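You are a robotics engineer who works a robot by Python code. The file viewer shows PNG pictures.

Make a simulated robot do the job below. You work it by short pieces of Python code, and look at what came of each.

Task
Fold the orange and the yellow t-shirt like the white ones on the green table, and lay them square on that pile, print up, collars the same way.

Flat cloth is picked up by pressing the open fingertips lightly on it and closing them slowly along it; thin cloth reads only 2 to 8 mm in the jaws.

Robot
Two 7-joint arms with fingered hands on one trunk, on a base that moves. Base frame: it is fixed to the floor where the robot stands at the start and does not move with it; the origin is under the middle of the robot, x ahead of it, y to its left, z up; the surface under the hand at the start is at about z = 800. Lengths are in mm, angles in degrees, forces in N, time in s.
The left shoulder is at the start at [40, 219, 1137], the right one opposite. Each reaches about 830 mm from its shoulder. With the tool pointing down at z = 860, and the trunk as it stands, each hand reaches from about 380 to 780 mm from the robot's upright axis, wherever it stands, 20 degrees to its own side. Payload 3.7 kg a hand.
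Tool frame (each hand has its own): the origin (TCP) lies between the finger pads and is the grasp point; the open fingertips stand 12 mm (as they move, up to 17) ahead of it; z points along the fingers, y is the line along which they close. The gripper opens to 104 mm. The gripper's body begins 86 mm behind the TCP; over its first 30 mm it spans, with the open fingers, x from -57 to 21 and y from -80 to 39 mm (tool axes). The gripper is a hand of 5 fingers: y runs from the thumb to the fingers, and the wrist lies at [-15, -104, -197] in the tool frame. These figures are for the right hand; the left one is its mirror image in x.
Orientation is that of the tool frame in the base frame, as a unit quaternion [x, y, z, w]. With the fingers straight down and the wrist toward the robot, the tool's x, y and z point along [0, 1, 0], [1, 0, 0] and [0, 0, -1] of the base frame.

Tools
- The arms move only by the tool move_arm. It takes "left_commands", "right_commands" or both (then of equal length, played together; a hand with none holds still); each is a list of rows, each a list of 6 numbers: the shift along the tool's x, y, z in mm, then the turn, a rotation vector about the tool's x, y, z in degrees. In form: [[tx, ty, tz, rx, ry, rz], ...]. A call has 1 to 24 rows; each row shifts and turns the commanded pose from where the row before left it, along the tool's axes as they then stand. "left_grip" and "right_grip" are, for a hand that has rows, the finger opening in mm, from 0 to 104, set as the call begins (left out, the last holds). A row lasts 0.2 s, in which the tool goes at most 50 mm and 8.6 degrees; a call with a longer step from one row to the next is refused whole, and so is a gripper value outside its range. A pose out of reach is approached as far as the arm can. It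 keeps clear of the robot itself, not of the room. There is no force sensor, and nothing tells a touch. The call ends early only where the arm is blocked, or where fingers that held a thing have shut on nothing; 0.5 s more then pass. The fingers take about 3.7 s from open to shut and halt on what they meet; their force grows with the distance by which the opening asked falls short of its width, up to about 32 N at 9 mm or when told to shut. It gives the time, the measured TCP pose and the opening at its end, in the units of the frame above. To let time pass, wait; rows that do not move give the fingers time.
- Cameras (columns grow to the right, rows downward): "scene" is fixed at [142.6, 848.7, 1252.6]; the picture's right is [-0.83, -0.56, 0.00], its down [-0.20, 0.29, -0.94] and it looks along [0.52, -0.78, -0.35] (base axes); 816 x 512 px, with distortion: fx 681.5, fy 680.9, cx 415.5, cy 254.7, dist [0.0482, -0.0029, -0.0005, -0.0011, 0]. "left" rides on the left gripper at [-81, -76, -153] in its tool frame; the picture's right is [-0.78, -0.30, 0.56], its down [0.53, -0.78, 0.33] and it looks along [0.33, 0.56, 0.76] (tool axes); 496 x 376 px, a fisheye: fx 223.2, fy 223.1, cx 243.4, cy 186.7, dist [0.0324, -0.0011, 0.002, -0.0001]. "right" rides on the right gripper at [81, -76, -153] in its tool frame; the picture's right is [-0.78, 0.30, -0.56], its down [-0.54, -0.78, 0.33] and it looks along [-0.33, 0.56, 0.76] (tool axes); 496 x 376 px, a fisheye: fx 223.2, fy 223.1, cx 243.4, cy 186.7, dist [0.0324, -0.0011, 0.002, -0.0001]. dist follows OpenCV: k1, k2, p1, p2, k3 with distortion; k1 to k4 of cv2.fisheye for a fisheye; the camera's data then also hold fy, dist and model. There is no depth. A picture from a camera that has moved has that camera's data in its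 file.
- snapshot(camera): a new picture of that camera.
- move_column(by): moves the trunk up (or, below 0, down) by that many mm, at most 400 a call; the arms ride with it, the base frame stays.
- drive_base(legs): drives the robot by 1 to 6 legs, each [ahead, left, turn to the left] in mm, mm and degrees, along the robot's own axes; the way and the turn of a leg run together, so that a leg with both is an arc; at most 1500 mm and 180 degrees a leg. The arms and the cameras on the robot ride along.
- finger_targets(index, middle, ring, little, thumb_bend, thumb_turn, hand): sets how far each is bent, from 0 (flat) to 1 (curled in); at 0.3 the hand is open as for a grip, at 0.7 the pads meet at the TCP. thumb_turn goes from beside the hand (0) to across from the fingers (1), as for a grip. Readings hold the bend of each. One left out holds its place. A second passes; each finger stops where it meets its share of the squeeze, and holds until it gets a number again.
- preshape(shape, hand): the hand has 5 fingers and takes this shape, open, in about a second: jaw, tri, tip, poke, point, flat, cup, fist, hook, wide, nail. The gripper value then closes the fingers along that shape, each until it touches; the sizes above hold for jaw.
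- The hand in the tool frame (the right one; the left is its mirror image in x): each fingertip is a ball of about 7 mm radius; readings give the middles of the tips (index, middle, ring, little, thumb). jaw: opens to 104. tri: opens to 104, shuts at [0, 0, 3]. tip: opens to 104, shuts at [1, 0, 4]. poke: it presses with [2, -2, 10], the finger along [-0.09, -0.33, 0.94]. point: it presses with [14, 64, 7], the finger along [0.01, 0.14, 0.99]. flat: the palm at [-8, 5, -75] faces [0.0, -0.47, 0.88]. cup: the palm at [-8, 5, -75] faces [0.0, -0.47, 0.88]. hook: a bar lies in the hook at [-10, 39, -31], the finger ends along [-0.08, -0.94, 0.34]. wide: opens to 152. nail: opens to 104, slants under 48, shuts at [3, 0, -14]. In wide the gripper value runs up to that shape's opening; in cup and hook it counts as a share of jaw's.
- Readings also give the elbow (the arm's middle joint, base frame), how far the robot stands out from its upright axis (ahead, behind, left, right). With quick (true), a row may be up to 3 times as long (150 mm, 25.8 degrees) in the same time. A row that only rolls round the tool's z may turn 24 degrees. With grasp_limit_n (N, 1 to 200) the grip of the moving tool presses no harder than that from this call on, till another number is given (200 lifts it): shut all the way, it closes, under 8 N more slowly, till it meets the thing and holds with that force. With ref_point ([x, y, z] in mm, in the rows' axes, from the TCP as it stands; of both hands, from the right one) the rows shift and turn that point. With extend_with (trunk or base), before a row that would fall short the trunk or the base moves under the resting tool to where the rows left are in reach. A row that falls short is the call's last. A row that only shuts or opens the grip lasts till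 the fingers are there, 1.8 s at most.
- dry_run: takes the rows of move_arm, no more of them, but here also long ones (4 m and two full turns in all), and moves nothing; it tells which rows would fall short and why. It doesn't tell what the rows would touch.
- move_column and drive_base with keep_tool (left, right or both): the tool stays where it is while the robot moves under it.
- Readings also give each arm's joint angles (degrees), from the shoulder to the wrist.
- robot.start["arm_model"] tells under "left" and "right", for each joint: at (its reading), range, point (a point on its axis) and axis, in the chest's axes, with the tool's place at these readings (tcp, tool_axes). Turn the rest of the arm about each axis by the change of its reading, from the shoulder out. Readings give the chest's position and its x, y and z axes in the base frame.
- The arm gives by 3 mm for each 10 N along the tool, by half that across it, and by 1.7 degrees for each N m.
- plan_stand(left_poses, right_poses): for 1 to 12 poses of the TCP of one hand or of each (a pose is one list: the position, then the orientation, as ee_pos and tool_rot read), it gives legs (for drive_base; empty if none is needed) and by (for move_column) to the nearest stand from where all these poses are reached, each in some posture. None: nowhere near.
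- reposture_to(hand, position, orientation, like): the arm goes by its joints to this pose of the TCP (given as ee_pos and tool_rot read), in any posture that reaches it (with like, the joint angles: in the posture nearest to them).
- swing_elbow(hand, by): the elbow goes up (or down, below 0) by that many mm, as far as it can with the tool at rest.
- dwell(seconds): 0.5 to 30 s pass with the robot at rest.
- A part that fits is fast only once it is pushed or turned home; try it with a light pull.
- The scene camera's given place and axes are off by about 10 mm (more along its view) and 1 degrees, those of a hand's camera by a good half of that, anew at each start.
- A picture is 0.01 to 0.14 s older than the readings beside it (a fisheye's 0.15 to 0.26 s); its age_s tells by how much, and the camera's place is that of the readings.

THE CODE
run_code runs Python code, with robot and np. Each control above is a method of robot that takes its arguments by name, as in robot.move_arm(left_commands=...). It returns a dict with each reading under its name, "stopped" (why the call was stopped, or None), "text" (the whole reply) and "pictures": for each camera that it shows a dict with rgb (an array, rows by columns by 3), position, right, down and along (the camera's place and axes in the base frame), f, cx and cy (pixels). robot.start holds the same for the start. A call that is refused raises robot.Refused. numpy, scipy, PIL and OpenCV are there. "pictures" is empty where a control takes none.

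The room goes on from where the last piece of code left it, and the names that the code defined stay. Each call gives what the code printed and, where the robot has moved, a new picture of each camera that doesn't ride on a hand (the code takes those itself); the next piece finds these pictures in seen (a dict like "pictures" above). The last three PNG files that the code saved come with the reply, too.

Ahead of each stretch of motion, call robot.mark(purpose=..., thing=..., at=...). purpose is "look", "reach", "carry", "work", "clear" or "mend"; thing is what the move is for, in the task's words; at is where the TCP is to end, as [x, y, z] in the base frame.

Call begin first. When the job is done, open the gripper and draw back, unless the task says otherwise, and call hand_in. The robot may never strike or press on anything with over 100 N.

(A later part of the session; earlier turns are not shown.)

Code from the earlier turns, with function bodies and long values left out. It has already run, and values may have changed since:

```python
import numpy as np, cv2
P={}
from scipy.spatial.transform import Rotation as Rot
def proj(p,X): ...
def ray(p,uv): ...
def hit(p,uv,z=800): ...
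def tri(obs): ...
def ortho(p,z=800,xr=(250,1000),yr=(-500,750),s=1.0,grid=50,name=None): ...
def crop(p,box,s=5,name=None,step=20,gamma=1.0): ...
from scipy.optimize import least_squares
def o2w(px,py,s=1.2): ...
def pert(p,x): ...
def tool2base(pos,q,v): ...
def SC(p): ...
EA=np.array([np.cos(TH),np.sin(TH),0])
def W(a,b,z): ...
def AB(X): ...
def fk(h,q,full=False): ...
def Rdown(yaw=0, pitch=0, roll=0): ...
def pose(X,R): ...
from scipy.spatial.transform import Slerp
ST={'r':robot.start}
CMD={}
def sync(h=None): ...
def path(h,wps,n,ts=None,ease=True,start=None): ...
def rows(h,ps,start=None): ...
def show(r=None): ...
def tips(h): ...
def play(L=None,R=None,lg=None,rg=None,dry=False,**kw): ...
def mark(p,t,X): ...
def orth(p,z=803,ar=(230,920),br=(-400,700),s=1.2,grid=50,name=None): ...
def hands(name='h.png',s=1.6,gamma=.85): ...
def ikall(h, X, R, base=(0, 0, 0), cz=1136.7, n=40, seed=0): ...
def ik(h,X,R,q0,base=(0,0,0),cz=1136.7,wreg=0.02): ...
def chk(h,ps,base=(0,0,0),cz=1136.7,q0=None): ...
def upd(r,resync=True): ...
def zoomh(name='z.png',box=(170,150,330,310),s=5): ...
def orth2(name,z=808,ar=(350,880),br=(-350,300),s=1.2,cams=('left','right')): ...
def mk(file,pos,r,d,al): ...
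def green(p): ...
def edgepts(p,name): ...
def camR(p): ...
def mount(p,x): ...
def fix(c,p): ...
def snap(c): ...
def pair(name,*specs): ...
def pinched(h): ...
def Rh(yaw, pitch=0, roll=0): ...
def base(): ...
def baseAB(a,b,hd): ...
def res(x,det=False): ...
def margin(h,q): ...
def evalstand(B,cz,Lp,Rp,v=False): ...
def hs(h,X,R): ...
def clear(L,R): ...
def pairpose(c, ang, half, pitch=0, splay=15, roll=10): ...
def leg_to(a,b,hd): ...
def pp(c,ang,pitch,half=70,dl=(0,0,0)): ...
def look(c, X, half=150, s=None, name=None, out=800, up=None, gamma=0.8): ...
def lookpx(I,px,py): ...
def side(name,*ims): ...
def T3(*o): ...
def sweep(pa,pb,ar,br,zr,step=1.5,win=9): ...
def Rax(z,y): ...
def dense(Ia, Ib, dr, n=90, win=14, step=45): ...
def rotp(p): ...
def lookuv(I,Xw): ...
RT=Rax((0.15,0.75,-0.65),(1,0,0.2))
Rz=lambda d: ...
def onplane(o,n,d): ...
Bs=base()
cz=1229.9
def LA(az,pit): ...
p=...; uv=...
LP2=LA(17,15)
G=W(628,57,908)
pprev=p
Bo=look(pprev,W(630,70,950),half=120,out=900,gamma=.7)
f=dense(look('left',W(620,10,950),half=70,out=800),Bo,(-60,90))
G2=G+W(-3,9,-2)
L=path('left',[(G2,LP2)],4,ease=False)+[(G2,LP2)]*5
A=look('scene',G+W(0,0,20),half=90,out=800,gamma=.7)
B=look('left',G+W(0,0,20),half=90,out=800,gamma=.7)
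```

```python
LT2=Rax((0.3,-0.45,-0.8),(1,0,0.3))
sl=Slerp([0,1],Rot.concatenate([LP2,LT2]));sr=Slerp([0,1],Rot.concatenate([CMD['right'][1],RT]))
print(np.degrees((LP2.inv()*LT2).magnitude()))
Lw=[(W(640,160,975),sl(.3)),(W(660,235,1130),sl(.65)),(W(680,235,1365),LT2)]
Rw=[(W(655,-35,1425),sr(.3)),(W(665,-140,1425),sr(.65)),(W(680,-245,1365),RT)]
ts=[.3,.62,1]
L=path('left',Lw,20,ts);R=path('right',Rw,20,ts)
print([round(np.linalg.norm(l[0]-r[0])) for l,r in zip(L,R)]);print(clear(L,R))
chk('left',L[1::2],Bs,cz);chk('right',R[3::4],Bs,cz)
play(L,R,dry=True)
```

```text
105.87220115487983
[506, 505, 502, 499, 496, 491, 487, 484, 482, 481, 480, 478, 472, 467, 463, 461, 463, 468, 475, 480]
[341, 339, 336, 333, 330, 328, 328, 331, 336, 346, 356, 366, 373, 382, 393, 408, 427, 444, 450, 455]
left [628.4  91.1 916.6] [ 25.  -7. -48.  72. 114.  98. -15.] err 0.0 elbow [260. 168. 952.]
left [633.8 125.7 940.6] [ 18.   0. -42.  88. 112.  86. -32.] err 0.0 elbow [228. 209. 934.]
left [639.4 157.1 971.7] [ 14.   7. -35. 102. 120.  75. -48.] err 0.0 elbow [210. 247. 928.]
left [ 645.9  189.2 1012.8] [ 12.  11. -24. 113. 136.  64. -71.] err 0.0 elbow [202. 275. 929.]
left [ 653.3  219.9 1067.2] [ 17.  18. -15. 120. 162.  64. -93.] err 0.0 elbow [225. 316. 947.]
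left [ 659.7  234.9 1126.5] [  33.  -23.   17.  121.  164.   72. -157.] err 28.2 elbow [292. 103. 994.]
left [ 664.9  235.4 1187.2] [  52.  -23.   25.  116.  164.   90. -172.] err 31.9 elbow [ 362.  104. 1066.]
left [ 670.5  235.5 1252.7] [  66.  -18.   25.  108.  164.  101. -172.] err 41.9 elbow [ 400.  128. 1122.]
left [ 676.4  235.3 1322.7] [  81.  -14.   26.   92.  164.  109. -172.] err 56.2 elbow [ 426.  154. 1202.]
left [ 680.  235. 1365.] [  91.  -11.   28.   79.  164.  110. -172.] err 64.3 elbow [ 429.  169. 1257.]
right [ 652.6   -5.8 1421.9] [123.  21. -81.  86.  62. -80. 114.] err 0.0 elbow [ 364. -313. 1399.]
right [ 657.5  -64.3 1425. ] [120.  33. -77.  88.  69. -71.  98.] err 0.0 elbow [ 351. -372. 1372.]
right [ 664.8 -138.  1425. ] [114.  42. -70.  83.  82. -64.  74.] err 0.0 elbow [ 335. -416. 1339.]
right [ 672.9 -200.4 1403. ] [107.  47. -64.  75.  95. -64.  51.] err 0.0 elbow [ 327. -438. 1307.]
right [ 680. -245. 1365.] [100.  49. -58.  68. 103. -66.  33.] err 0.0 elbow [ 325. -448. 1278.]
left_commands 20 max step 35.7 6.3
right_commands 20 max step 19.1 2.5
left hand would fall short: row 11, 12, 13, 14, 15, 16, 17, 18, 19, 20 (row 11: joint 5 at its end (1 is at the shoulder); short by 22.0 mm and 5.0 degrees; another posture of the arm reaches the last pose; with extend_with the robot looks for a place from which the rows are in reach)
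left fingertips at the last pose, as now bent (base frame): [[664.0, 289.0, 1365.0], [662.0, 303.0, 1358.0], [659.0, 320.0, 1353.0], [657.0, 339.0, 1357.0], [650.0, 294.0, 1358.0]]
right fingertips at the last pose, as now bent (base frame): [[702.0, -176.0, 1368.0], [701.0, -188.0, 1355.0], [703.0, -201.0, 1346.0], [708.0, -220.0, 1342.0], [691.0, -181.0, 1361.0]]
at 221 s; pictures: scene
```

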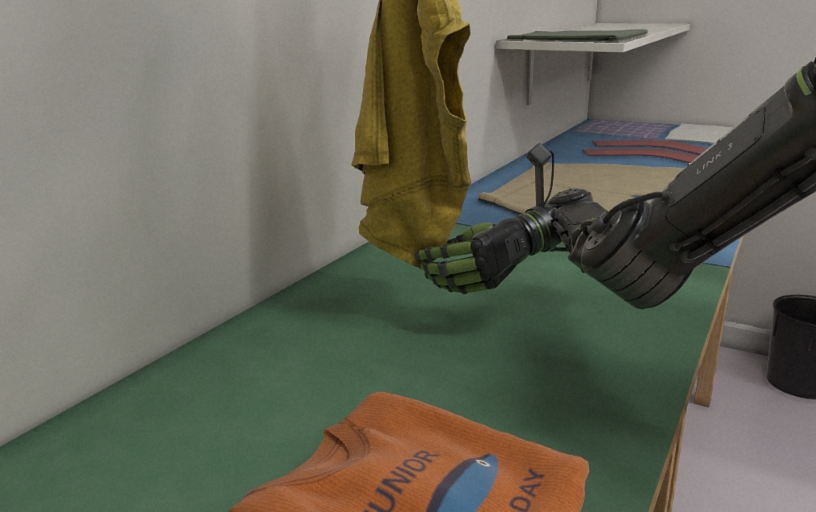

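```python
def FK(h,q,B=None,cz_=None):
    B=B or Bs;cz_=cz_ or cz
    x,T=fk(h,np.array(q,float));Rb=Rot.from_euler('z',B[2],degrees=True)
    return Rb.apply(x+np.array([2.6,1.5,cz_]))+np.array([B[0],B[1],0]),Rb*Rot.from_matrix(T)
q0=np.array(ST['r']['left_joint angles']);print(AB(FK('left',q0)[0]))
q1=chk('left',[(W(680,235,1365),LT2)],Bs,cz,[100,49,-58,68,103,-66,33])
for t in np.linspace(0,1,11):
    X,Rr=FK('left',q0+(q1-q0)*t);M=Rr.as_matrix();print(round(t,1),AB(X),'z',AB(M[:,2]*100),'y',AB(M[:,1]*100),(q0+(q1-q0)*t).round())
```

```text
[622.   65.1 909.8]
left [ 680.  235. 1365.] [106.  50. -65.  80.  84. -67.  40.] err 0.0 elbow [ 326.  451. 1301.]
0.0 [622.   65.1 909.8] z [ 92.7  27.9 -25.2] y [-28.9  95.7  -0.3] [ 40.  -8. -72.  60. 143. 115.   5.]
0.1 [709.4  60.4 984. ] z [100.    2.4  -1. ] y [-2.4 99.8 -6.4] [ 47.  -2. -71.  62. 137.  97.   8.]
0.2 [ 767.9   47.2 1072.5] z [ 95.  -24.4  19.5] y [25.  96.8 -0.5] [ 54.   4. -70.  64. 131.  79.  12.]
0.3 [ 796.4   29.4 1160. ] z [ 81.  -50.1  30.6] y [48.1 86.5 14.3] [ 60.  10. -70.  66. 125.  60.  15.]
0.4 [ 800.5   12.6 1234. ] z [ 63.  -71.8  29.6] y [63.9 69.6 32.6] [ 67.  15. -69.  68. 119.  42.  19.]
0.5 [ 789.2    3.7 1287.5] z [ 46.3 -87.   17.2] y [72.7 48.3 48.7] [ 73.  21. -68.  70. 114.  24.  22.]
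0.6 [ 771.5    9.4 1320.3] z [ 34.5 -93.8  -3.5] y [76.9 26.1 58.3] [ 80.  27. -67.  72. 108.   6.  26.]
0.7 [ 753.3   35.  1337.4] z [ 28.9 -91.6 -27.7] y [79.8  7.  59.9] [ 86.  33. -67.  74. 102. -12.  29.]
0.8 [ 735.2   82.7 1346.4] z [ 28.4 -81.3 -50.8] y [83.8 -4.8 54.4] [ 93.  38. -66.  76.  96. -31.  33.]
0.9 [ 713.1  151.3 1354.4] z [ 30.1 -65.2 -69.6] y [89.2 -6.5 44.7] [100.  44. -65.  78.  90. -49.  36.]
1.0 [ 680.  235. 1365.] z [ 31.1 -46.6 -82.8] y [94.1  2.8 33.7] [106.  50. -65.  80.  84. -67.  40.]
at 221 s; pictures: none, as the robot has not moved
```

```python
def ori_for(h,X,qref,B=None,cz_=None):
    qref=np.array(qref,float)
    def f(v):
        q=qref.copy();q[:4]=v;return np.r_[FK(h,q,B,cz_)[0]-X,(v-qref[:4])*np.array([.05,.05,.15,.02])]
    s=least_squares(f,qref[:4]);q=qref.copy();q[:4]=s.x;return q,FK(h,q,B,cz_)[1]
pos=[W(640,130,945),W(660,190,1020),W(680,225,1120),W(690,235,1240),W(680,235,1365)]
us=[.18,.38,.58,.78,1]
Lw=[]
for X,u in zip(pos,us):
    q,Rr=ori_for('left',X,q0+(q1-q0)*u);M=Rr.as_matrix();print(AB(X),q.round(),'z',AB(M[:,2]*100),'y',AB(M[:,1]*100));Lw.append((X,Rr))
Lw[-1]=(pos[-1],LT2)
Rw=[(W(655,-25,1415),sr(.2)),(W(660,-90,1420),sr(.4)),(W(668,-160,1415),sr(.6)),(W(675,-220,1395),sr(.8)),(W(680,-245,1365),RT)]
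L=path('left',Lw,24,us);R=path('right',Rw,24,us)
print([round(np.linalg.norm(l[0]-r[0])) for l,r in zip(L,R)]);print(clear(L,R))
play(L,R,dry=True)
```

```text
[640. 130. 945.] [ 32.  26. -71.  96. 132.  82.  11.] z [ 95.3 -30.3   0.8] y [ 30.1  94.5 -12.9]
[ 660.  190. 1020.] [ 39.  52. -70. 102. 121.  46.  18.] z [ 70.9 -70.5  -1.3] y [69.2 69.1 20.9]
[ 680.  225. 1120.] [ 58.  66. -69. 100. 109.   9.  25.] z [ 47.6 -82.8 -29.8] y [83.9 32.4 43.7]
[ 690.  235. 1240.] [ 82.  64. -67.  93.  97. -27.  32.] z [ 36.7 -72.1 -58.8] y [87.9  6.2 47.2]
[ 680.  235. 1365.] [106.  50. -65.  80.  84. -67.  40.] z [ 31.1 -46.6 -82.8] y [94.1  2.8 33.7]
[504, 502, 499, 496, 495, 493, 491, 490, 489, 487, 487, 486, 486, 485, 484, 483, 483, 481, 479, 478, 478, 479, 480, 480]
[343, 347, 358, 376, 395, 409, 423, 437, 452, 458, 458, 459, 459, 458, 457, 457, 457, 455, 453, 453, 453, 454, 455, 455]
left_commands 24 max step 27.6 9.3
right_commands 24 max step 16.1 2.1
every row is in reach
left fingertips at the last pose, as now bent (base frame): [[663.0, 289.0, 1364.0], [662.0, 303.0, 1358.0], [658.0, 319.0, 1352.0], [657.0, 338.0, 1356.0], [650.0, 293.0, 1357.0]]
right fingertips at the last pose, as now bent (base frame): [[702.0, -176.0, 1368.0], [702.0, -188.0, 1355.0], [704.0, -201.0, 1346.0], [708.0, -220.0, 1342.0], [692.0, -181.0, 1361.0]]
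at 221 s; pictures: scene
```

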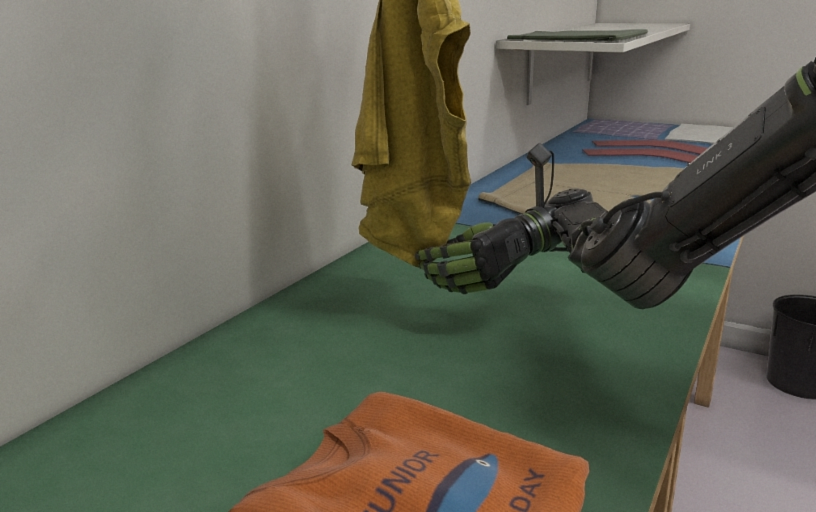

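```python
us2=[.22,.45,.64,.81,1]
Rw[0]=(W(655,-22,1408),sr(.2));Rw[1]=(W(660,-88,1415),sr(.4))
L=path('left',Lw,24,us2);R=path('right',Rw,24,us2)
print([round(np.linalg.norm(l[0]-r[0])) for l,r in zip(L,R)])
v=np.array(rows('left',L));print(np.linalg.norm(v[:,3:],axis=1).max())
t=robot.dry_run(left_commands=rows('left',L),right_commands=rows('right',R))['text'];print(t[:200])
if 'every row' in t:
    mark('work','yellow t-shirt, spread it out',L[-1][0])
    play(L,R)
    print(pinched('left'),pinched('right'))
    hands('h.png')
```

```text
[504, 500, 496, 492, 489, 487, 485, 484, 484, 484, 483, 483, 483, 485, 485, 484, 484, 483, 480, 478, 478, 479, 480, 480]
7.604973434875297
every row is in reach
left fingertips at the last pose, as now bent (base frame): [[663.0, 290.0, 1364.0], [662.0, 303.0, 1358.0], [659.0, 320.0, 1352.0], [657.0, 339.0, 1356.0], [650.0, 294.0, 1358.0
t 226.7 stopped: None base [74.6, 10.2, 4.6] chest [79.9, 9.4, 1230.4] out [640.0, 290.0, 520.0, 530.0]
left [ 681.5  236.3 1364.2] err [ 1.5  1.3 -0.8] rot err [-0.3 -0.1 -0. ] w 0.0 q [136.3, 51.0, -111.7, 80.7, 109.4, -46.9, 37.0] elb [ 272.6  455.6 1379.9]
right [ 679.7 -244.8 1365.6] err [-0.3  0.2  0.6] rot err [ 0.1  0.  -0.1] w 0.0 q [100.5, 51.0, -58.9, 70.5, 103.8, -65.1, 34.8] elb [ 322.9 -453.6 1280.2]
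(np.float64(13.5), np.float64(11.899999999999999)) (np.float64(11.7), np.float64(8.4))
at 227 s; pictures: scene, h.png
```

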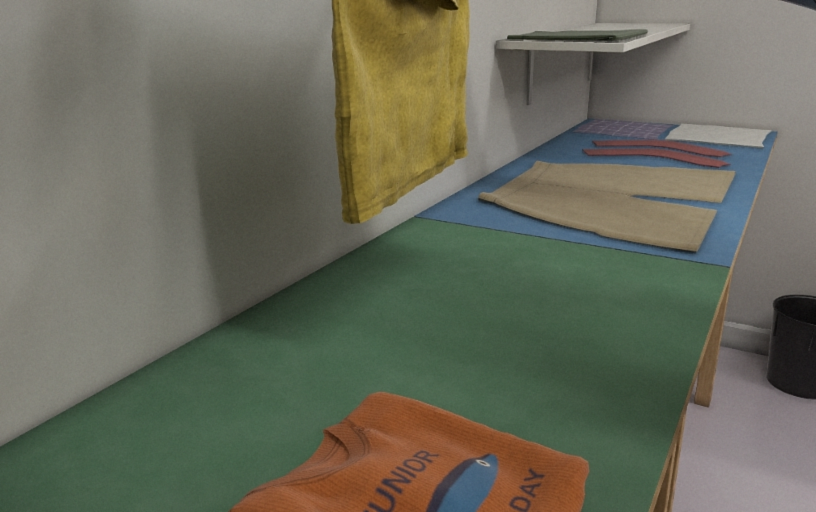

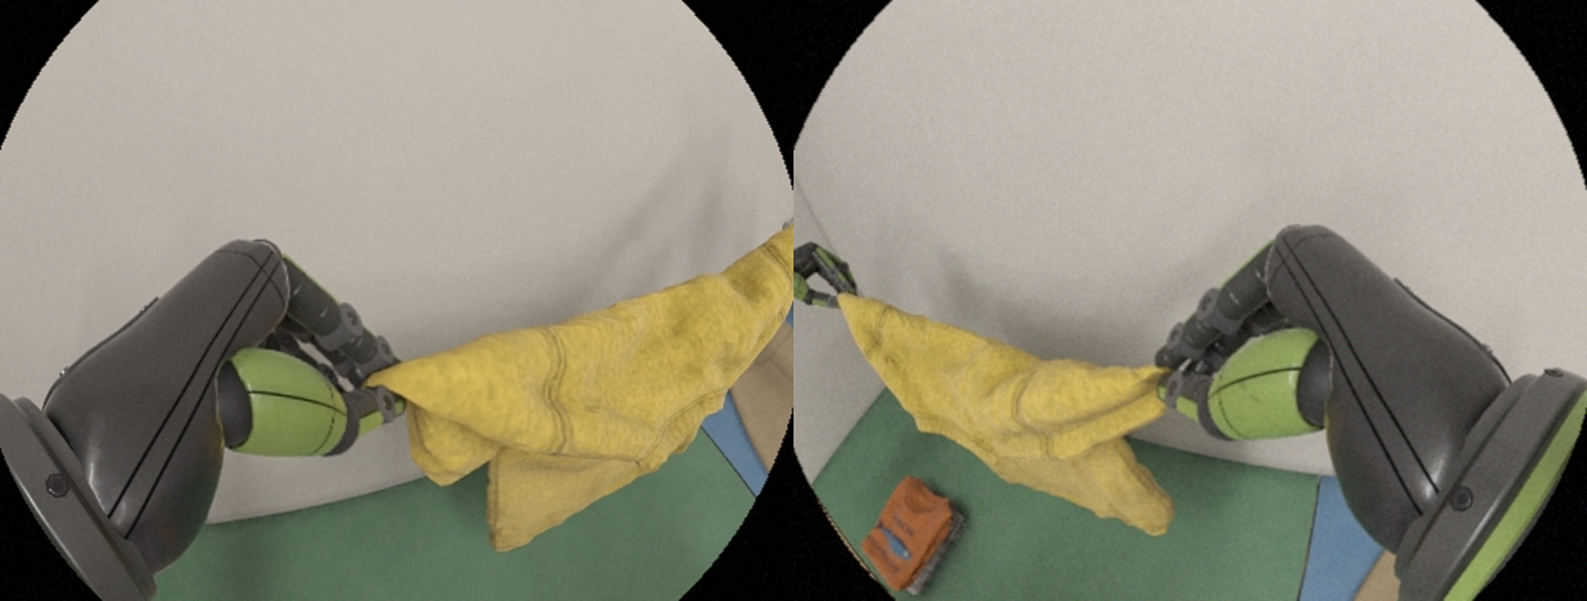

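```python
for c in ['scene','left','right']: snap(c)
A=look('scene',W(680,0,1100),half=260,out=900,gamma=.75)
Bl=look('left',W(660,20,1280),half=230,out=900,up=EA);Br=look('right',W(660,-20,1280),half=230,out=900,up=EA)
A.save('a.png');side('ab.png',Bl,Br)
print(AB(P['left']['position']),AB(P['right']['position']))
```

```text
[ 563.7  230.  1497.7] [ 577.4 -303.7 1502.3]
at 227 s; pictures: a.png, ab.png
```

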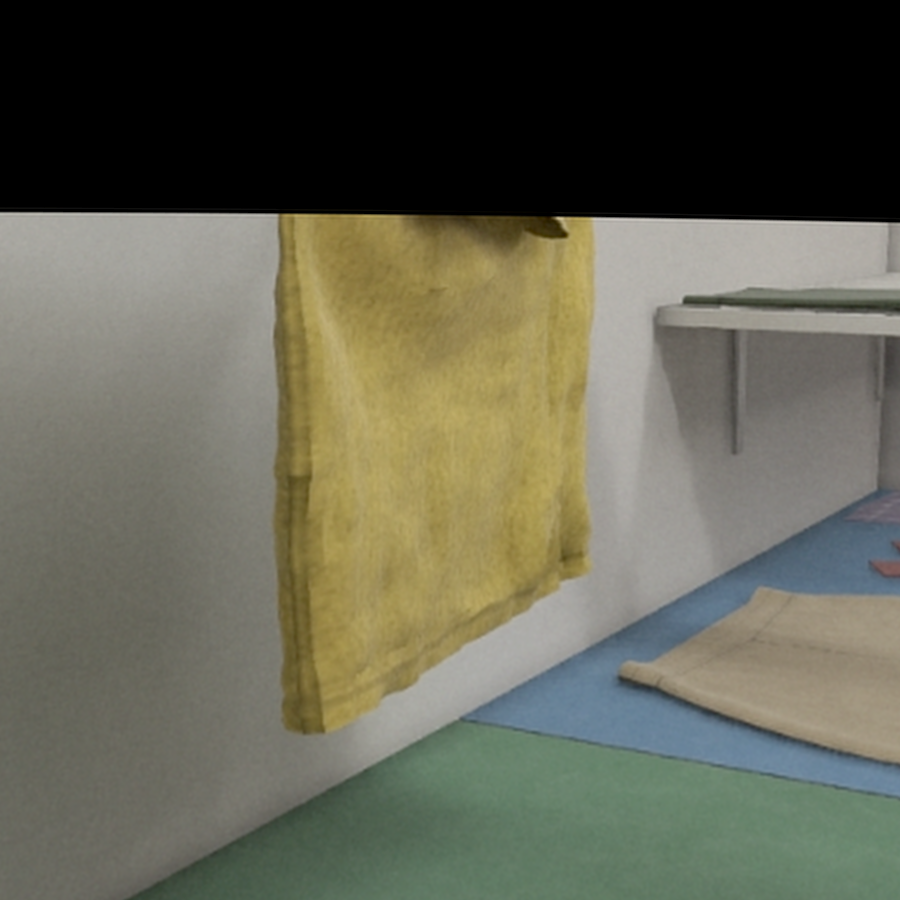

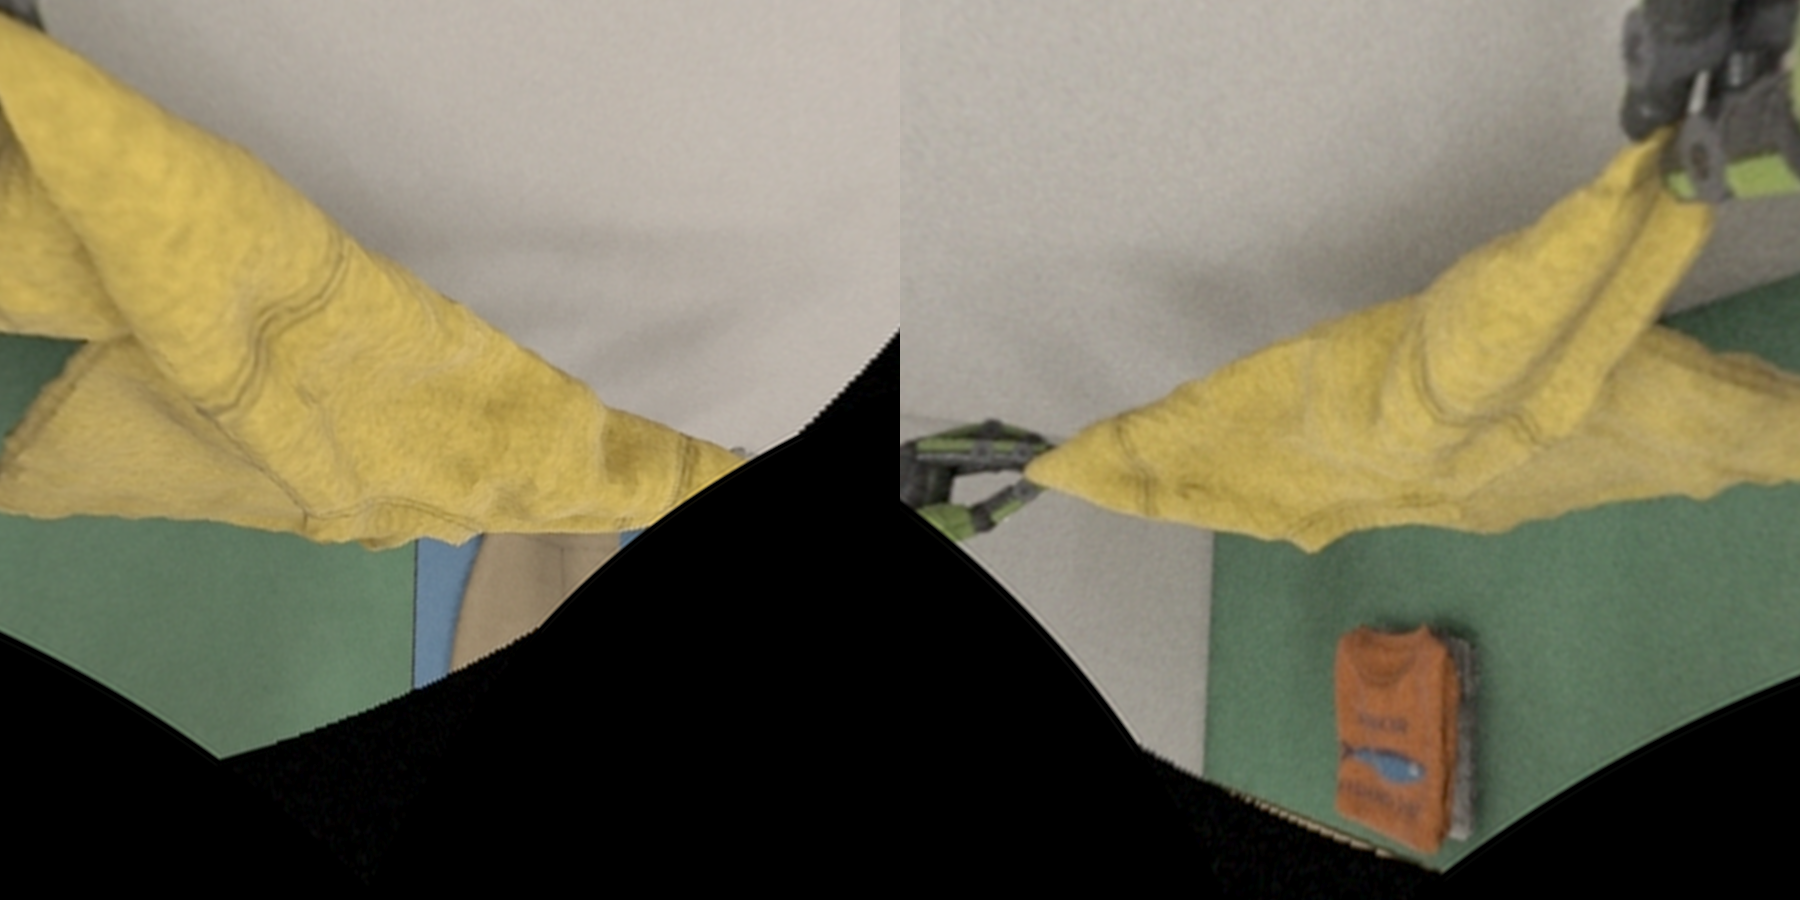

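```python
Hl=look('left',W(660,0,1000),half=230,out=900,up=EA);Hr=look('right',W(660,0,1000),half=230,out=900,up=EA)
side('ab.png',Hl,Hr)
print('L neck',T3(lookpx(Bl,305,512),lookpx(Br,400,545)))
print('L shoulder',T3(lookpx(Bl,220,410),lookpx(Br,250,513)))
print('R shoulder',T3(lookpx(Bl,630,525),lookpx(Br,635,442)))
print('R neck',T3(lookpx(Bl,460,543),lookpx(Br,560,515)))
for nm,px in [('hemL',(315,733)),('hemR',(590,573)),('collar',(560,238))]:
    pq,uv=lookpx(A,*px);d=ray(pq,uv)
    for a in (640,660,680,700,720):
        X=pq['position']+d*(a-pq['position']@EA)/(d@EA);print(nm,AB(X),np.round(lookuv(Hl,X)),np.round(lookuv(Hr,X)))
```

```text
L neck ([622.6, 79.2, 1242.8], [1.8, 1.8])
L shoulder ([640.3, 152.9, 1311.3], [3.3, 3.3])
R shoulder ([640.7, -140.3, 1286.7], [0.5, 0.5])
R neck ([627.1, -43.1, 1224.3], [1.5, 1.5])
hemL [640.  198.8 993.9] [ 32. 464.] [172. 507.]
hemL [660.  169.7 982.2] [100. 429.] [223. 473.]
hemL [680.  140.6 970.4] [161. 398.] [274. 439.]
hemL [700.  111.5 958.6] [217. 369.] [325. 405.]
hemL [720.   82.4 946.8] [267. 343.] [377. 370.]
hemR [ 640.  -108.8 1009.4] [639. 498.] [644. 473.]
hemR [ 660.  -152.1  998.4] [690. 469.] [744. 425.]
hemR [ 680.  -195.5  987.3] [737. 444.] [847. 375.]
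hemR [ 700.  -238.8  976.2] [779. 420.] [955. 323.]
hemR [ 720.  -282.1  965.1] [817. 399.] [1068.  269.]
collar [ 640.   -60.7 1220.4] [871. 419.] [256. 416.]
collar [ 660.  -101.8 1219.1] [947. 376.] [364. 340.]
collar [ 680.  -142.9 1217.8] [1016.  338.] [482. 257.]
collar [ 700.  -184.  1216.5] [1079.  303.] [614. 165.]
collar [ 720.  -225.2 1215.2] [1135.  271.] [760.  63.]
at 227 s; pictures: ab.png
```

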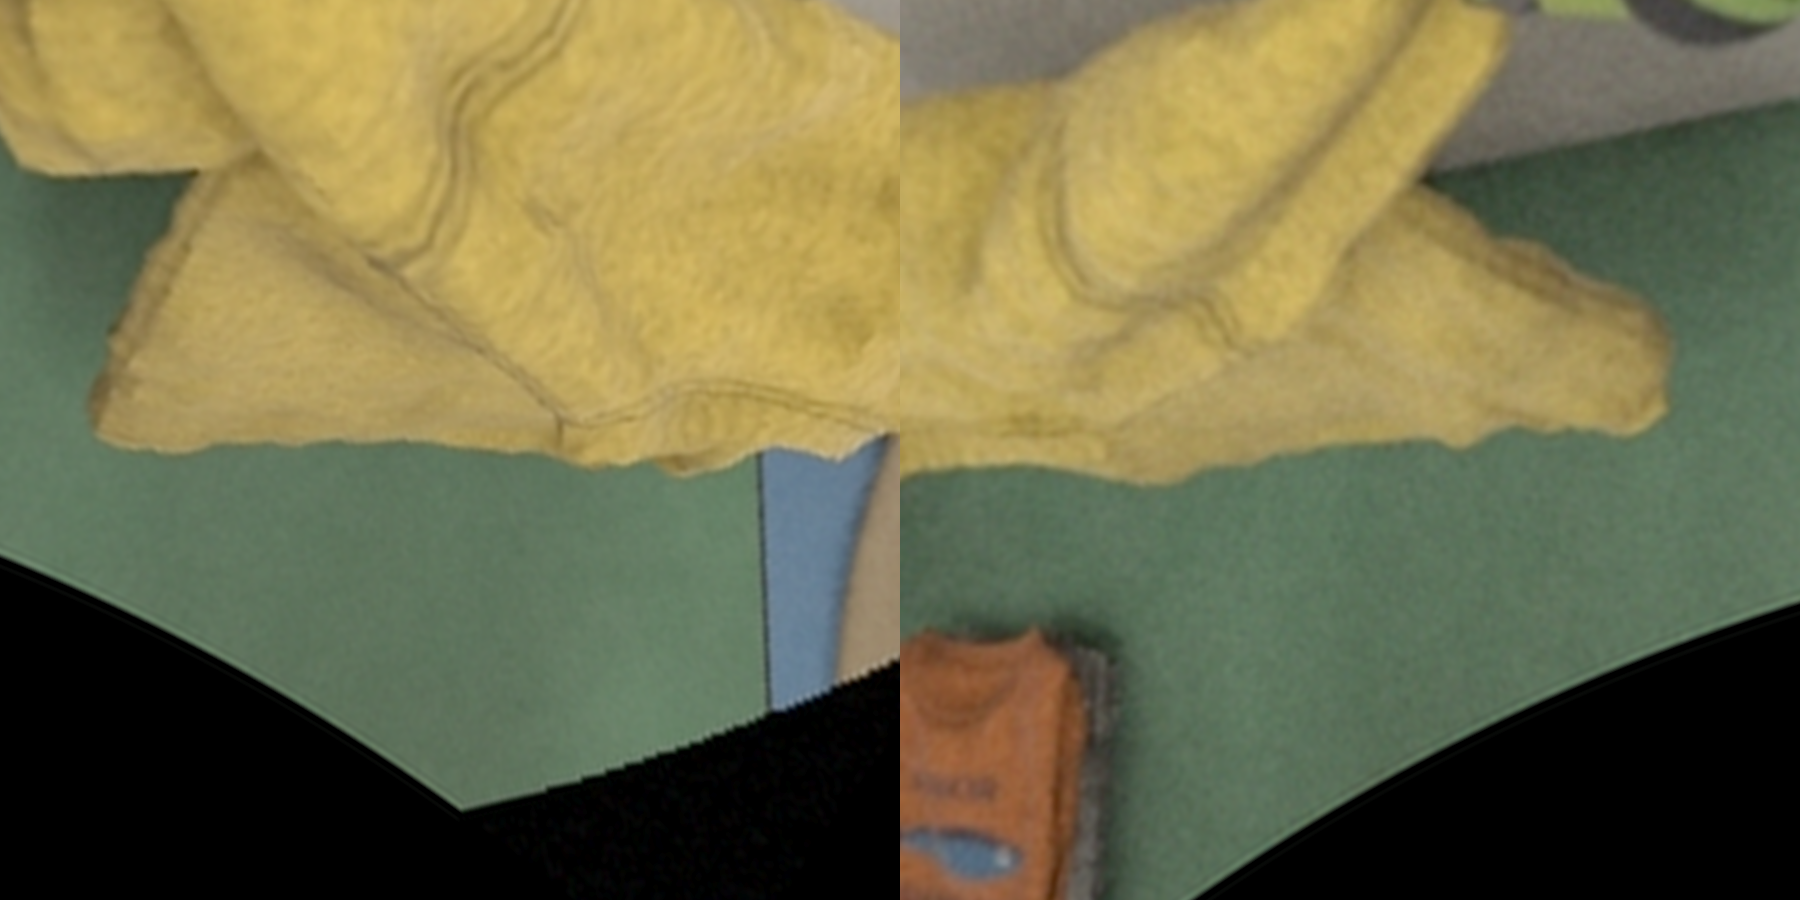

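```python
RT3=Rax((0.25,0.55,-0.8),(1,0,0.3))
sr=Slerp([0,1],Rot.concatenate([RT,RT3]))
wp=[(702,1270,.2),(700,1198,.4),(640,1140,.6),(450,962,1)]
Lw=[(W(a,236,z),LT2) for a,z,u in wp];Rw=[(W(a,-248,z),sr(u)) for a,z,u in wp]
L=path('left',Lw,18);R=path('right',Rw,18)
L2=path('left',[(W(430,238,832),LT2)],6,start=L[-1]);R2=path('right',[(W(430,-250,832),RT3)],6,start=R[-1])
chk('left',L[2::5]+L2[-1:],Bs,cz);chk('right',R[2::5]+R2[-1:],Bs,cz)
play(L+L2,R+R2,dry=True)
```

```text
left [ 700.3  235.9 1294. ] [ 121.   54. -102.   85.   97.  -43.   41.] err 0.0 elbow [ 292.  467. 1332.]
left [ 660.9  236.  1156.2] [103.  66. -98. 104.  72. -33.  58.] err 0.0 elbow [ 261.  504. 1262.]
left [ 544.7  236.  1049.8] [ 83.  83. -96. 129.  34. -28.  85.] err 0.0 elbow [ 175.  535. 1222.]
left [450. 236. 962.] [  62.   91. -102.  138.  -22.  -28.  125.] err 0.0 elbow [ 130.  540. 1221.]
left [430. 238. 832.] [ 23.  77. -83. 120. -59. -34. 150.] err 0.0 elbow [ 157.  527. 1149.]
right [ 700.3 -247.7 1294.1] [ 91.  52. -58.  72. 102. -58.  29.] err 0.0 elbow [ 322. -455. 1245.]
right [ 660.9 -248.  1156.2] [ 75.  65. -63.  94.  95. -40.  33.] err 0.0 elbow [ 259. -497. 1199.]
right [ 544.7 -248.  1049.8] [ 59.  84. -71. 121.  69. -19.  54.] err 0.0 elbow [ 156. -530. 1210.]
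right [ 450. -248.  962.] [  64.   93. -102.  132.  -25.  -13.  132.] err 0.0 elbow [ 109. -534. 1226.]
right [ 430. -250.  832.] [-27.  65. -18. 115. -37.  -4. 120.] err 0.0 elbow [  64. -500. 1096.]
left_commands 24 max step 34.2 0.0
right_commands 24 max step 34.2 1.4
every row is in reach
left fingertips at the last pose, as now bent (base frame): [[414.0, 270.0, 831.0], [413.0, 283.0, 824.0], [410.0, 300.0, 819.0], [408.0, 319.0, 823.0], [401.0, 274.0, 824.0]]
right fingertips at the last pose, as now bent (base frame): [[453.0, -202.0, 834.0], [454.0, -216.0, 824.0], [455.0, -232.0, 819.0], [458.0, -252.0, 820.0], [443.0, -210.0, 828.0]]
at 227 s; pictures: scene
```

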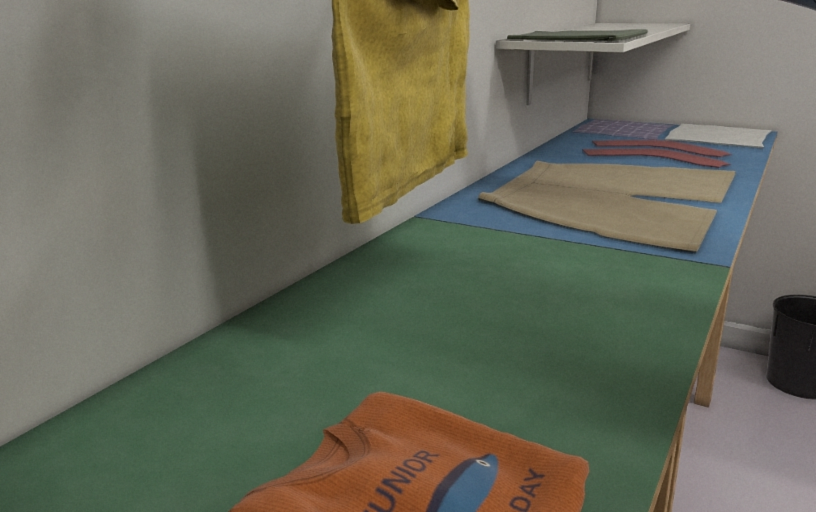

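```python
LT3=Rax((0.18,-0.42,-0.88),(1,0,0.2));RT3=Rax((0.15,0.5,-0.85),(1,0,0.2))
sr=Slerp([0,1],Rot.concatenate([RT,RT3]));sl=Slerp([0,1],Rot.concatenate([LT2,LT3]))
wp=[(715,1275,.1),(722,1200,.25),(665,1140,.5),(480,965,1)]
Lw=[(W(a,236,z),sl(u)) for a,z,u in wp];Rw=[(W(a,-248,z),sr(u)) for a,z,u in wp]
L=path('left',Lw,19);R=path('right',Rw,19)
t=robot.dry_run(left_commands=rows('left',L),right_commands=rows('right',R))['text'];print(t[:100])
if 'every row' in t:
    mark('carry','yellow t-shirt, lay it face down',L[-1][0])
    play(L,R)
    print(pinched('left'),pinched('right'))
    hands('h.png')
```

```text
every row is in reach
left fingertips at the last pose, as now bent (base frame): [[464.0, 272.0, 96
t 232.2 stopped: None base [74.6, 10.2, 4.6] chest [77.4, 9.3, 1230.2] out [440.0, 290.0, 600.0, 600.0]
left [481.2 237.1 964.1] err [ 1.2  1.1 -0.9] rot err [-0.3 -0.   0.1] w 0.0 q [91.4, 85.7, -120.3, 133.5, 18.1, -28.2, 95.6] elb [ 160.3  535.9 1222.2]
right [ 479.2 -247.   966.1] err [-0.8  1.   1.1] rot err [0.1 0.3 0.3] w 0.0 q [49.4, 88.9, -76.9, 129.0, 35.7, -18.6, 79.0] elb [ 137.1 -533.2 1217.9]
(np.float64(13.5), np.float64(11.899999999999999)) (np.float64(11.7), np.float64(9.1))
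at 233 s; pictures: scene, h.png
```

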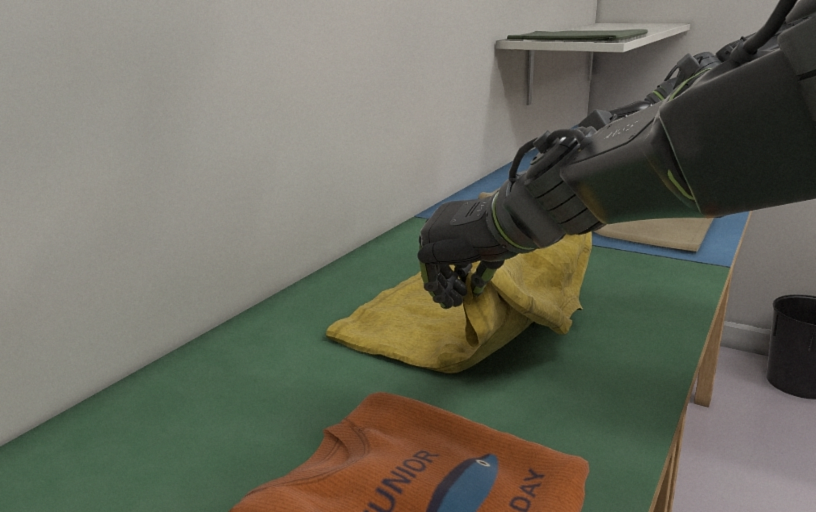

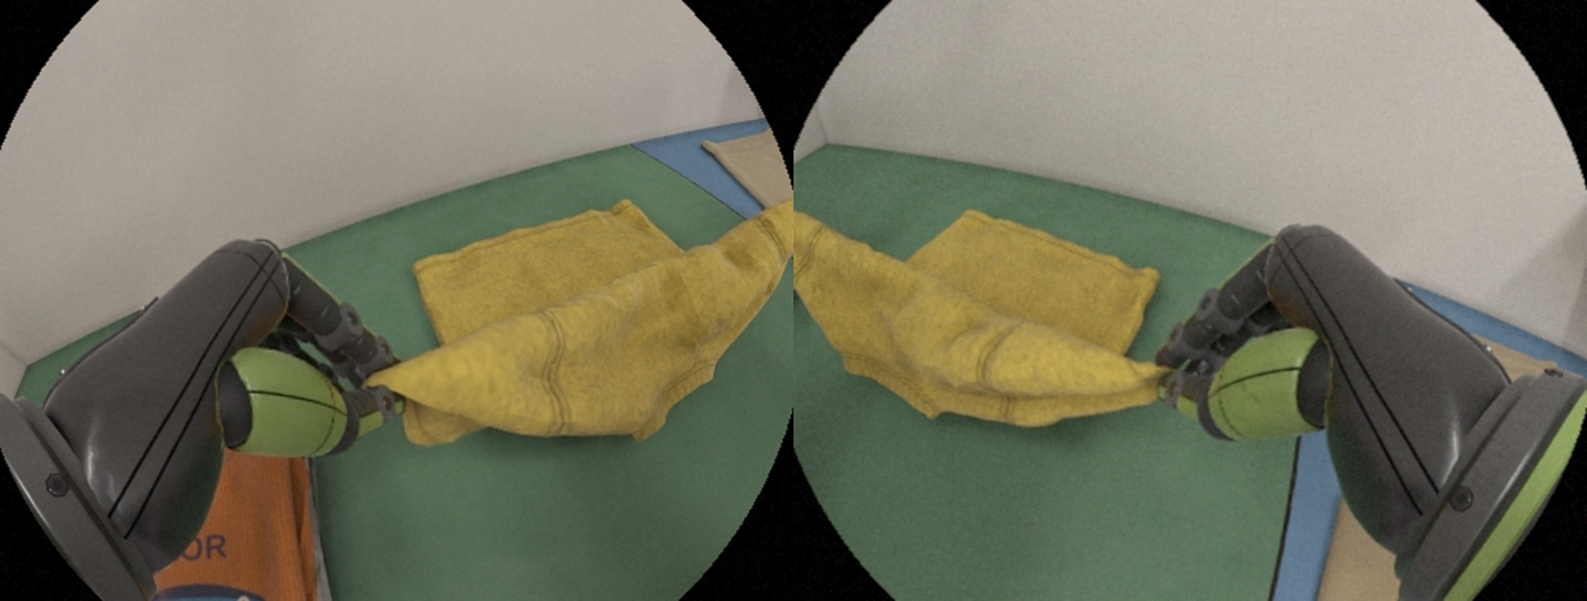

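```python
for c in ['scene','left','right']: snap(c)
orth2('o.png',z=806,ar=(300,880),br=(-300,300),s=1.3)
A=look('scene',W(480,30,880),half=170,out=900,gamma=.75,name='a.png')
Bl=look('left',W(450,20,880),half=170,out=800,up=EA);Br=look('right',W(450,20,880),half=170,out=800,up=EA)
side('ab.png',Bl,Br)
```

```text
at 233 s; pictures: o.png, a.png, ab.png
```

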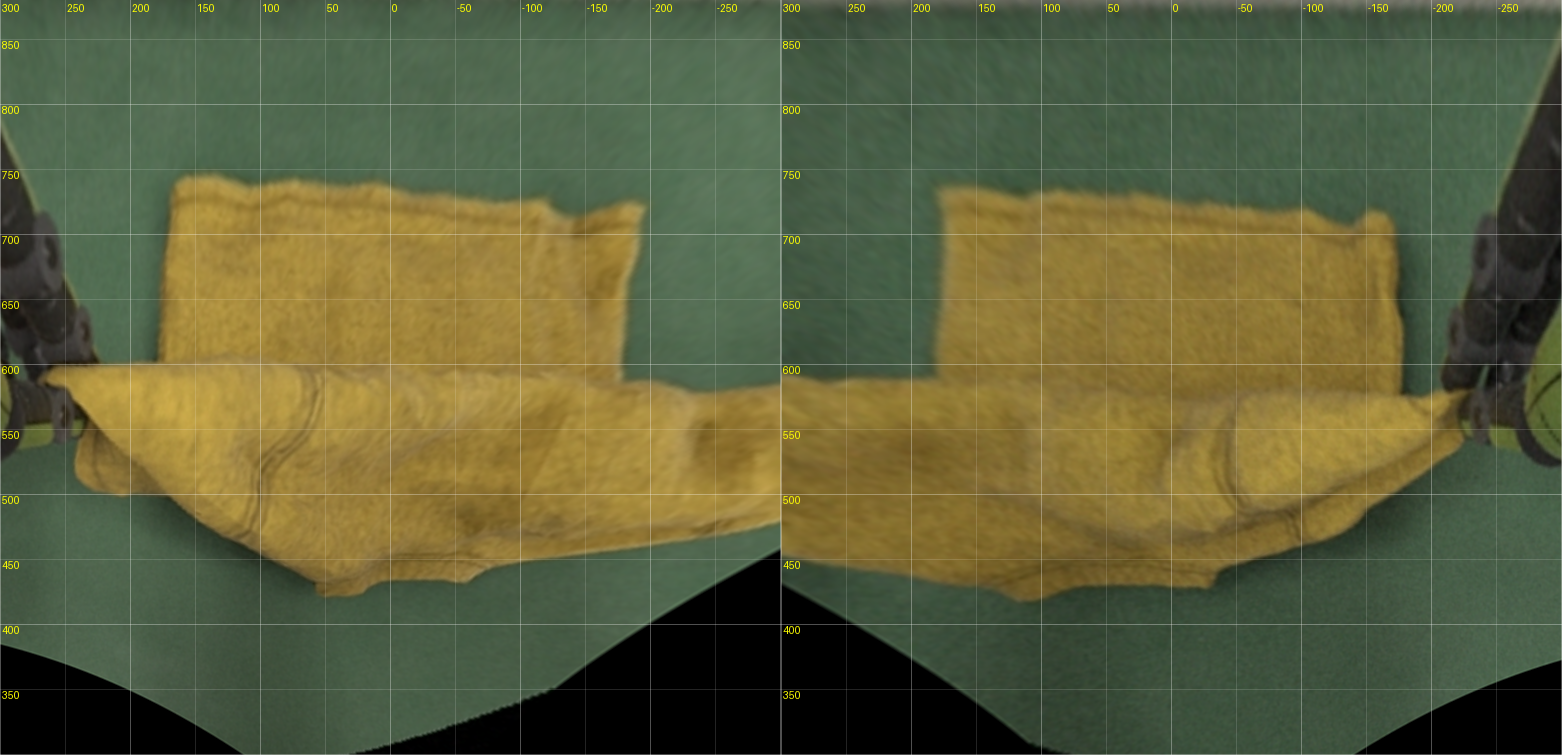

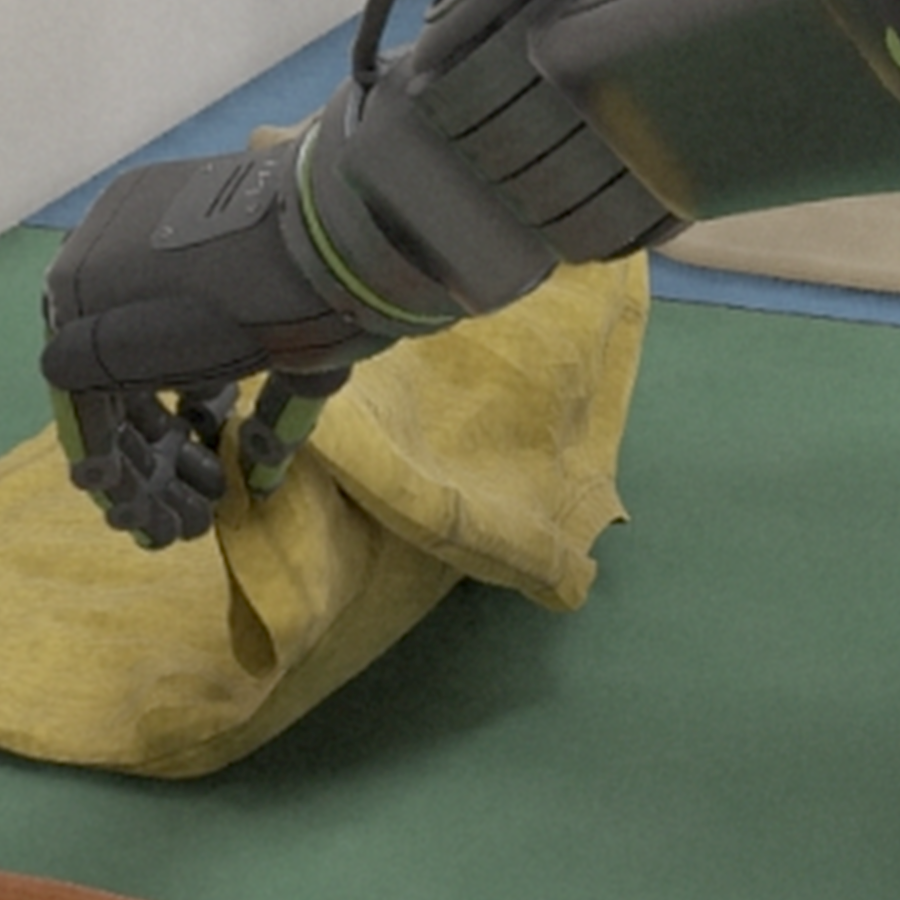

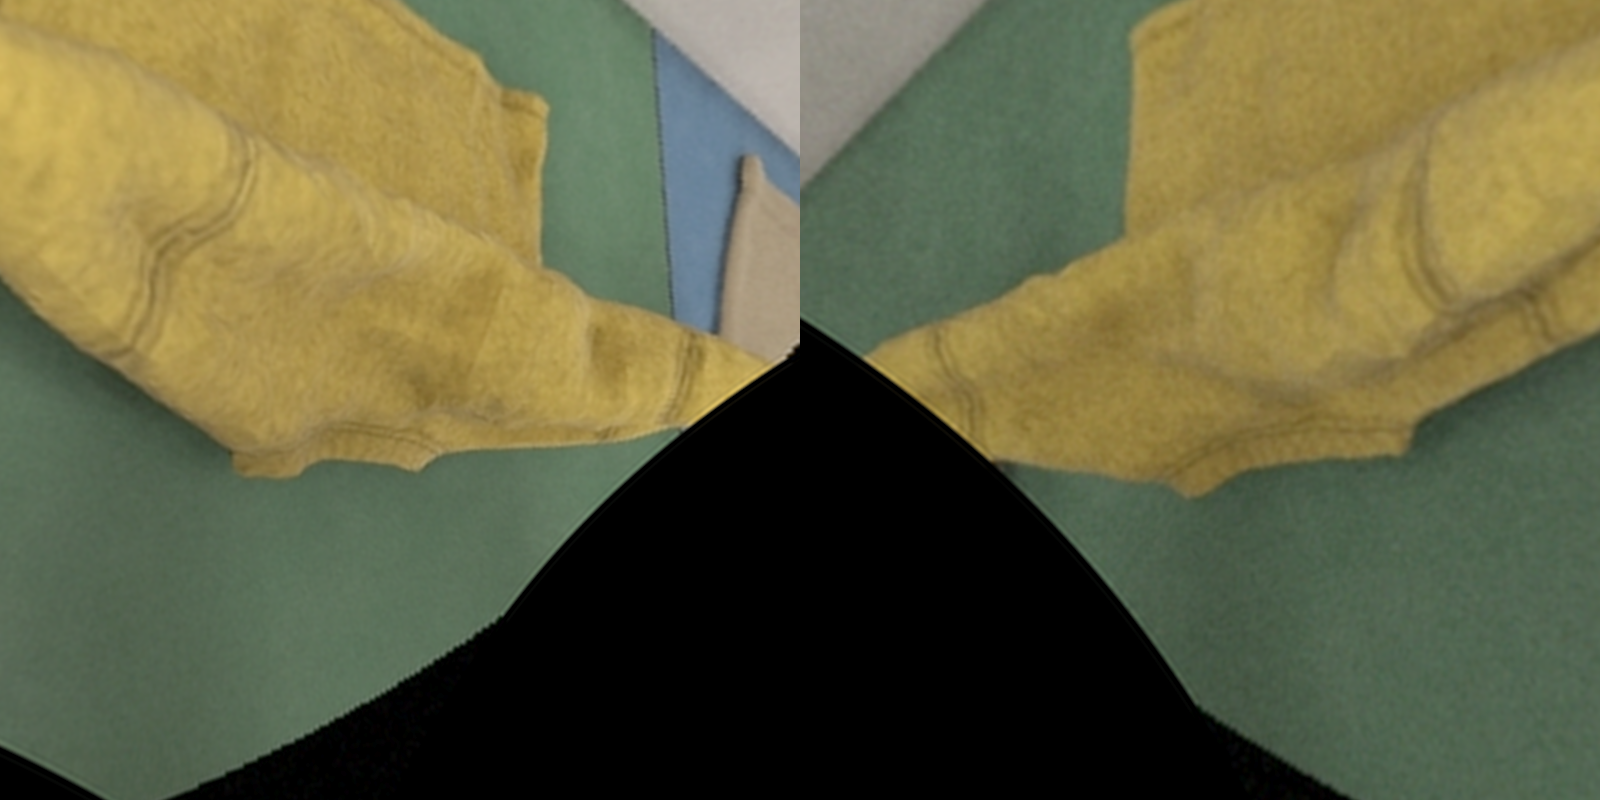

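```python
print('L collar',T3(lookpx(Bl,245,475),lookpx(Br,390,497),lookpx(A,575,608)))
print('R collar',T3(lookpx(Bl,418,470),lookpx(Br,603,455),lookpx(A,629,519)))
print('L shoulder',T3(lookpx(Bl,115,355),lookpx(Br,180,458),lookpx(A,440,545)))
f=dense(Bl,Br,(-120,120))
for px in [(250,420),(300,380),(350,350),(380,300),(420,270),(450,400),(500,330),(200,240)]: print(px,f(*px))
for px in [(170,775),(230,760)]:
    print(AB(hit(*lookpx(A,*px),803)))
```

```text
L collar ([416.2, 71.4, 842.9], [1.0, 2.7, 1.7])
R collar ([427.3, -42.3, 825.3], [2.4, 2.7, 1.3])
L shoulder ([437.8, 156.1, 909.3], [4.6, 3.7, 5.0])
(250, 420) ([430.5, 97.2, 889.3], 0.77)
(300, 380) ([458.0, 54.0, 854.4], 0.31)
(350, 350) ([445.0, 93.1, 941.0], 0.47)
(380, 300) ([484.8, 44.6, 895.9], 0.47)
(420, 270) ([494.2, 37.6, 912.0], 0.84)
(450, 400) ([434.0, 55.6, 945.1], 0.49)
(500, 330) ([510.1, -81.9, 849.0], 0.6)
(200, 240) ([529.1, 80.3, 807.7], 0.37)
[537.6 164.2 803. ]
[521.8 148.1 803. ]
at 233 s; pictures: none, as the robot has not moved
```

```python
lg=leg_to(-110,0,0);print(lg)
mark('carry','yellow t-shirt, lay it face down',W(295,233,965))
r=robot.drive_base(legs=[lg]);upd(r);show(r);print(pinched('left'),pinched('right'))
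for c in ['scene','left','right']: snap(c)
hands('h.png')
orth2('o.png',z=806,ar=(150,730),br=(-300,300),s=1.3)
```

```text
[-185.1948156592026, -4.336219052332223, 0.5]
t 234.7 stopped: None base [-110.8, -12.3, 5.4] chest [-107.4, -11.5, 1230.6] out [440.0, 290.0, 600.0, 600.0]
left [293.  236.1 964.6] err [0. 0. 0.] rot err [0. 0. 0.] w 0.0 q [91.4, 85.7, -120.3, 133.5, 18.1, -28.3, 95.5] elb [ -28.7  532.8 1222. ]
right [ 295.7 -248.2  966.8] err [0. 0. 0.] rot err [0. 0. 0.] w 0.0 q [49.2, 88.9, -76.8, 129.4, 33.4, -19.1, 81.3] elb [ -42.9 -537.2 1218. ]
t 234.7 stopped: None base [-110.8, -12.3, 5.4] chest [-107.4, -11.5, 1230.6] out [440.0, 290.0, 600.0, 600.0]
left [293.  236.1 964.6] err [0. 0. 0.] rot err [0. 0. 0.] w 0.0 q [91.4, 85.7, -120.3, 133.5, 18.1, -28.3, 95.5] elb [ -28.7  532.8 1222. ]
right [ 295.7 -248.2  966.8] err [0. 0. 0.] rot err [0. 0. 0.] w 0.0 q [49.2, 88.9, -76.8, 129.4, 33.4, -19.1, 81.3] elb [ -42.9 -537.2 1218. ]
(np.float64(13.5), np.float64(11.899999999999999)) (np.float64(11.7), np.float64(9.1))
at 236 s; pictures: scene, h.png, o.png
```

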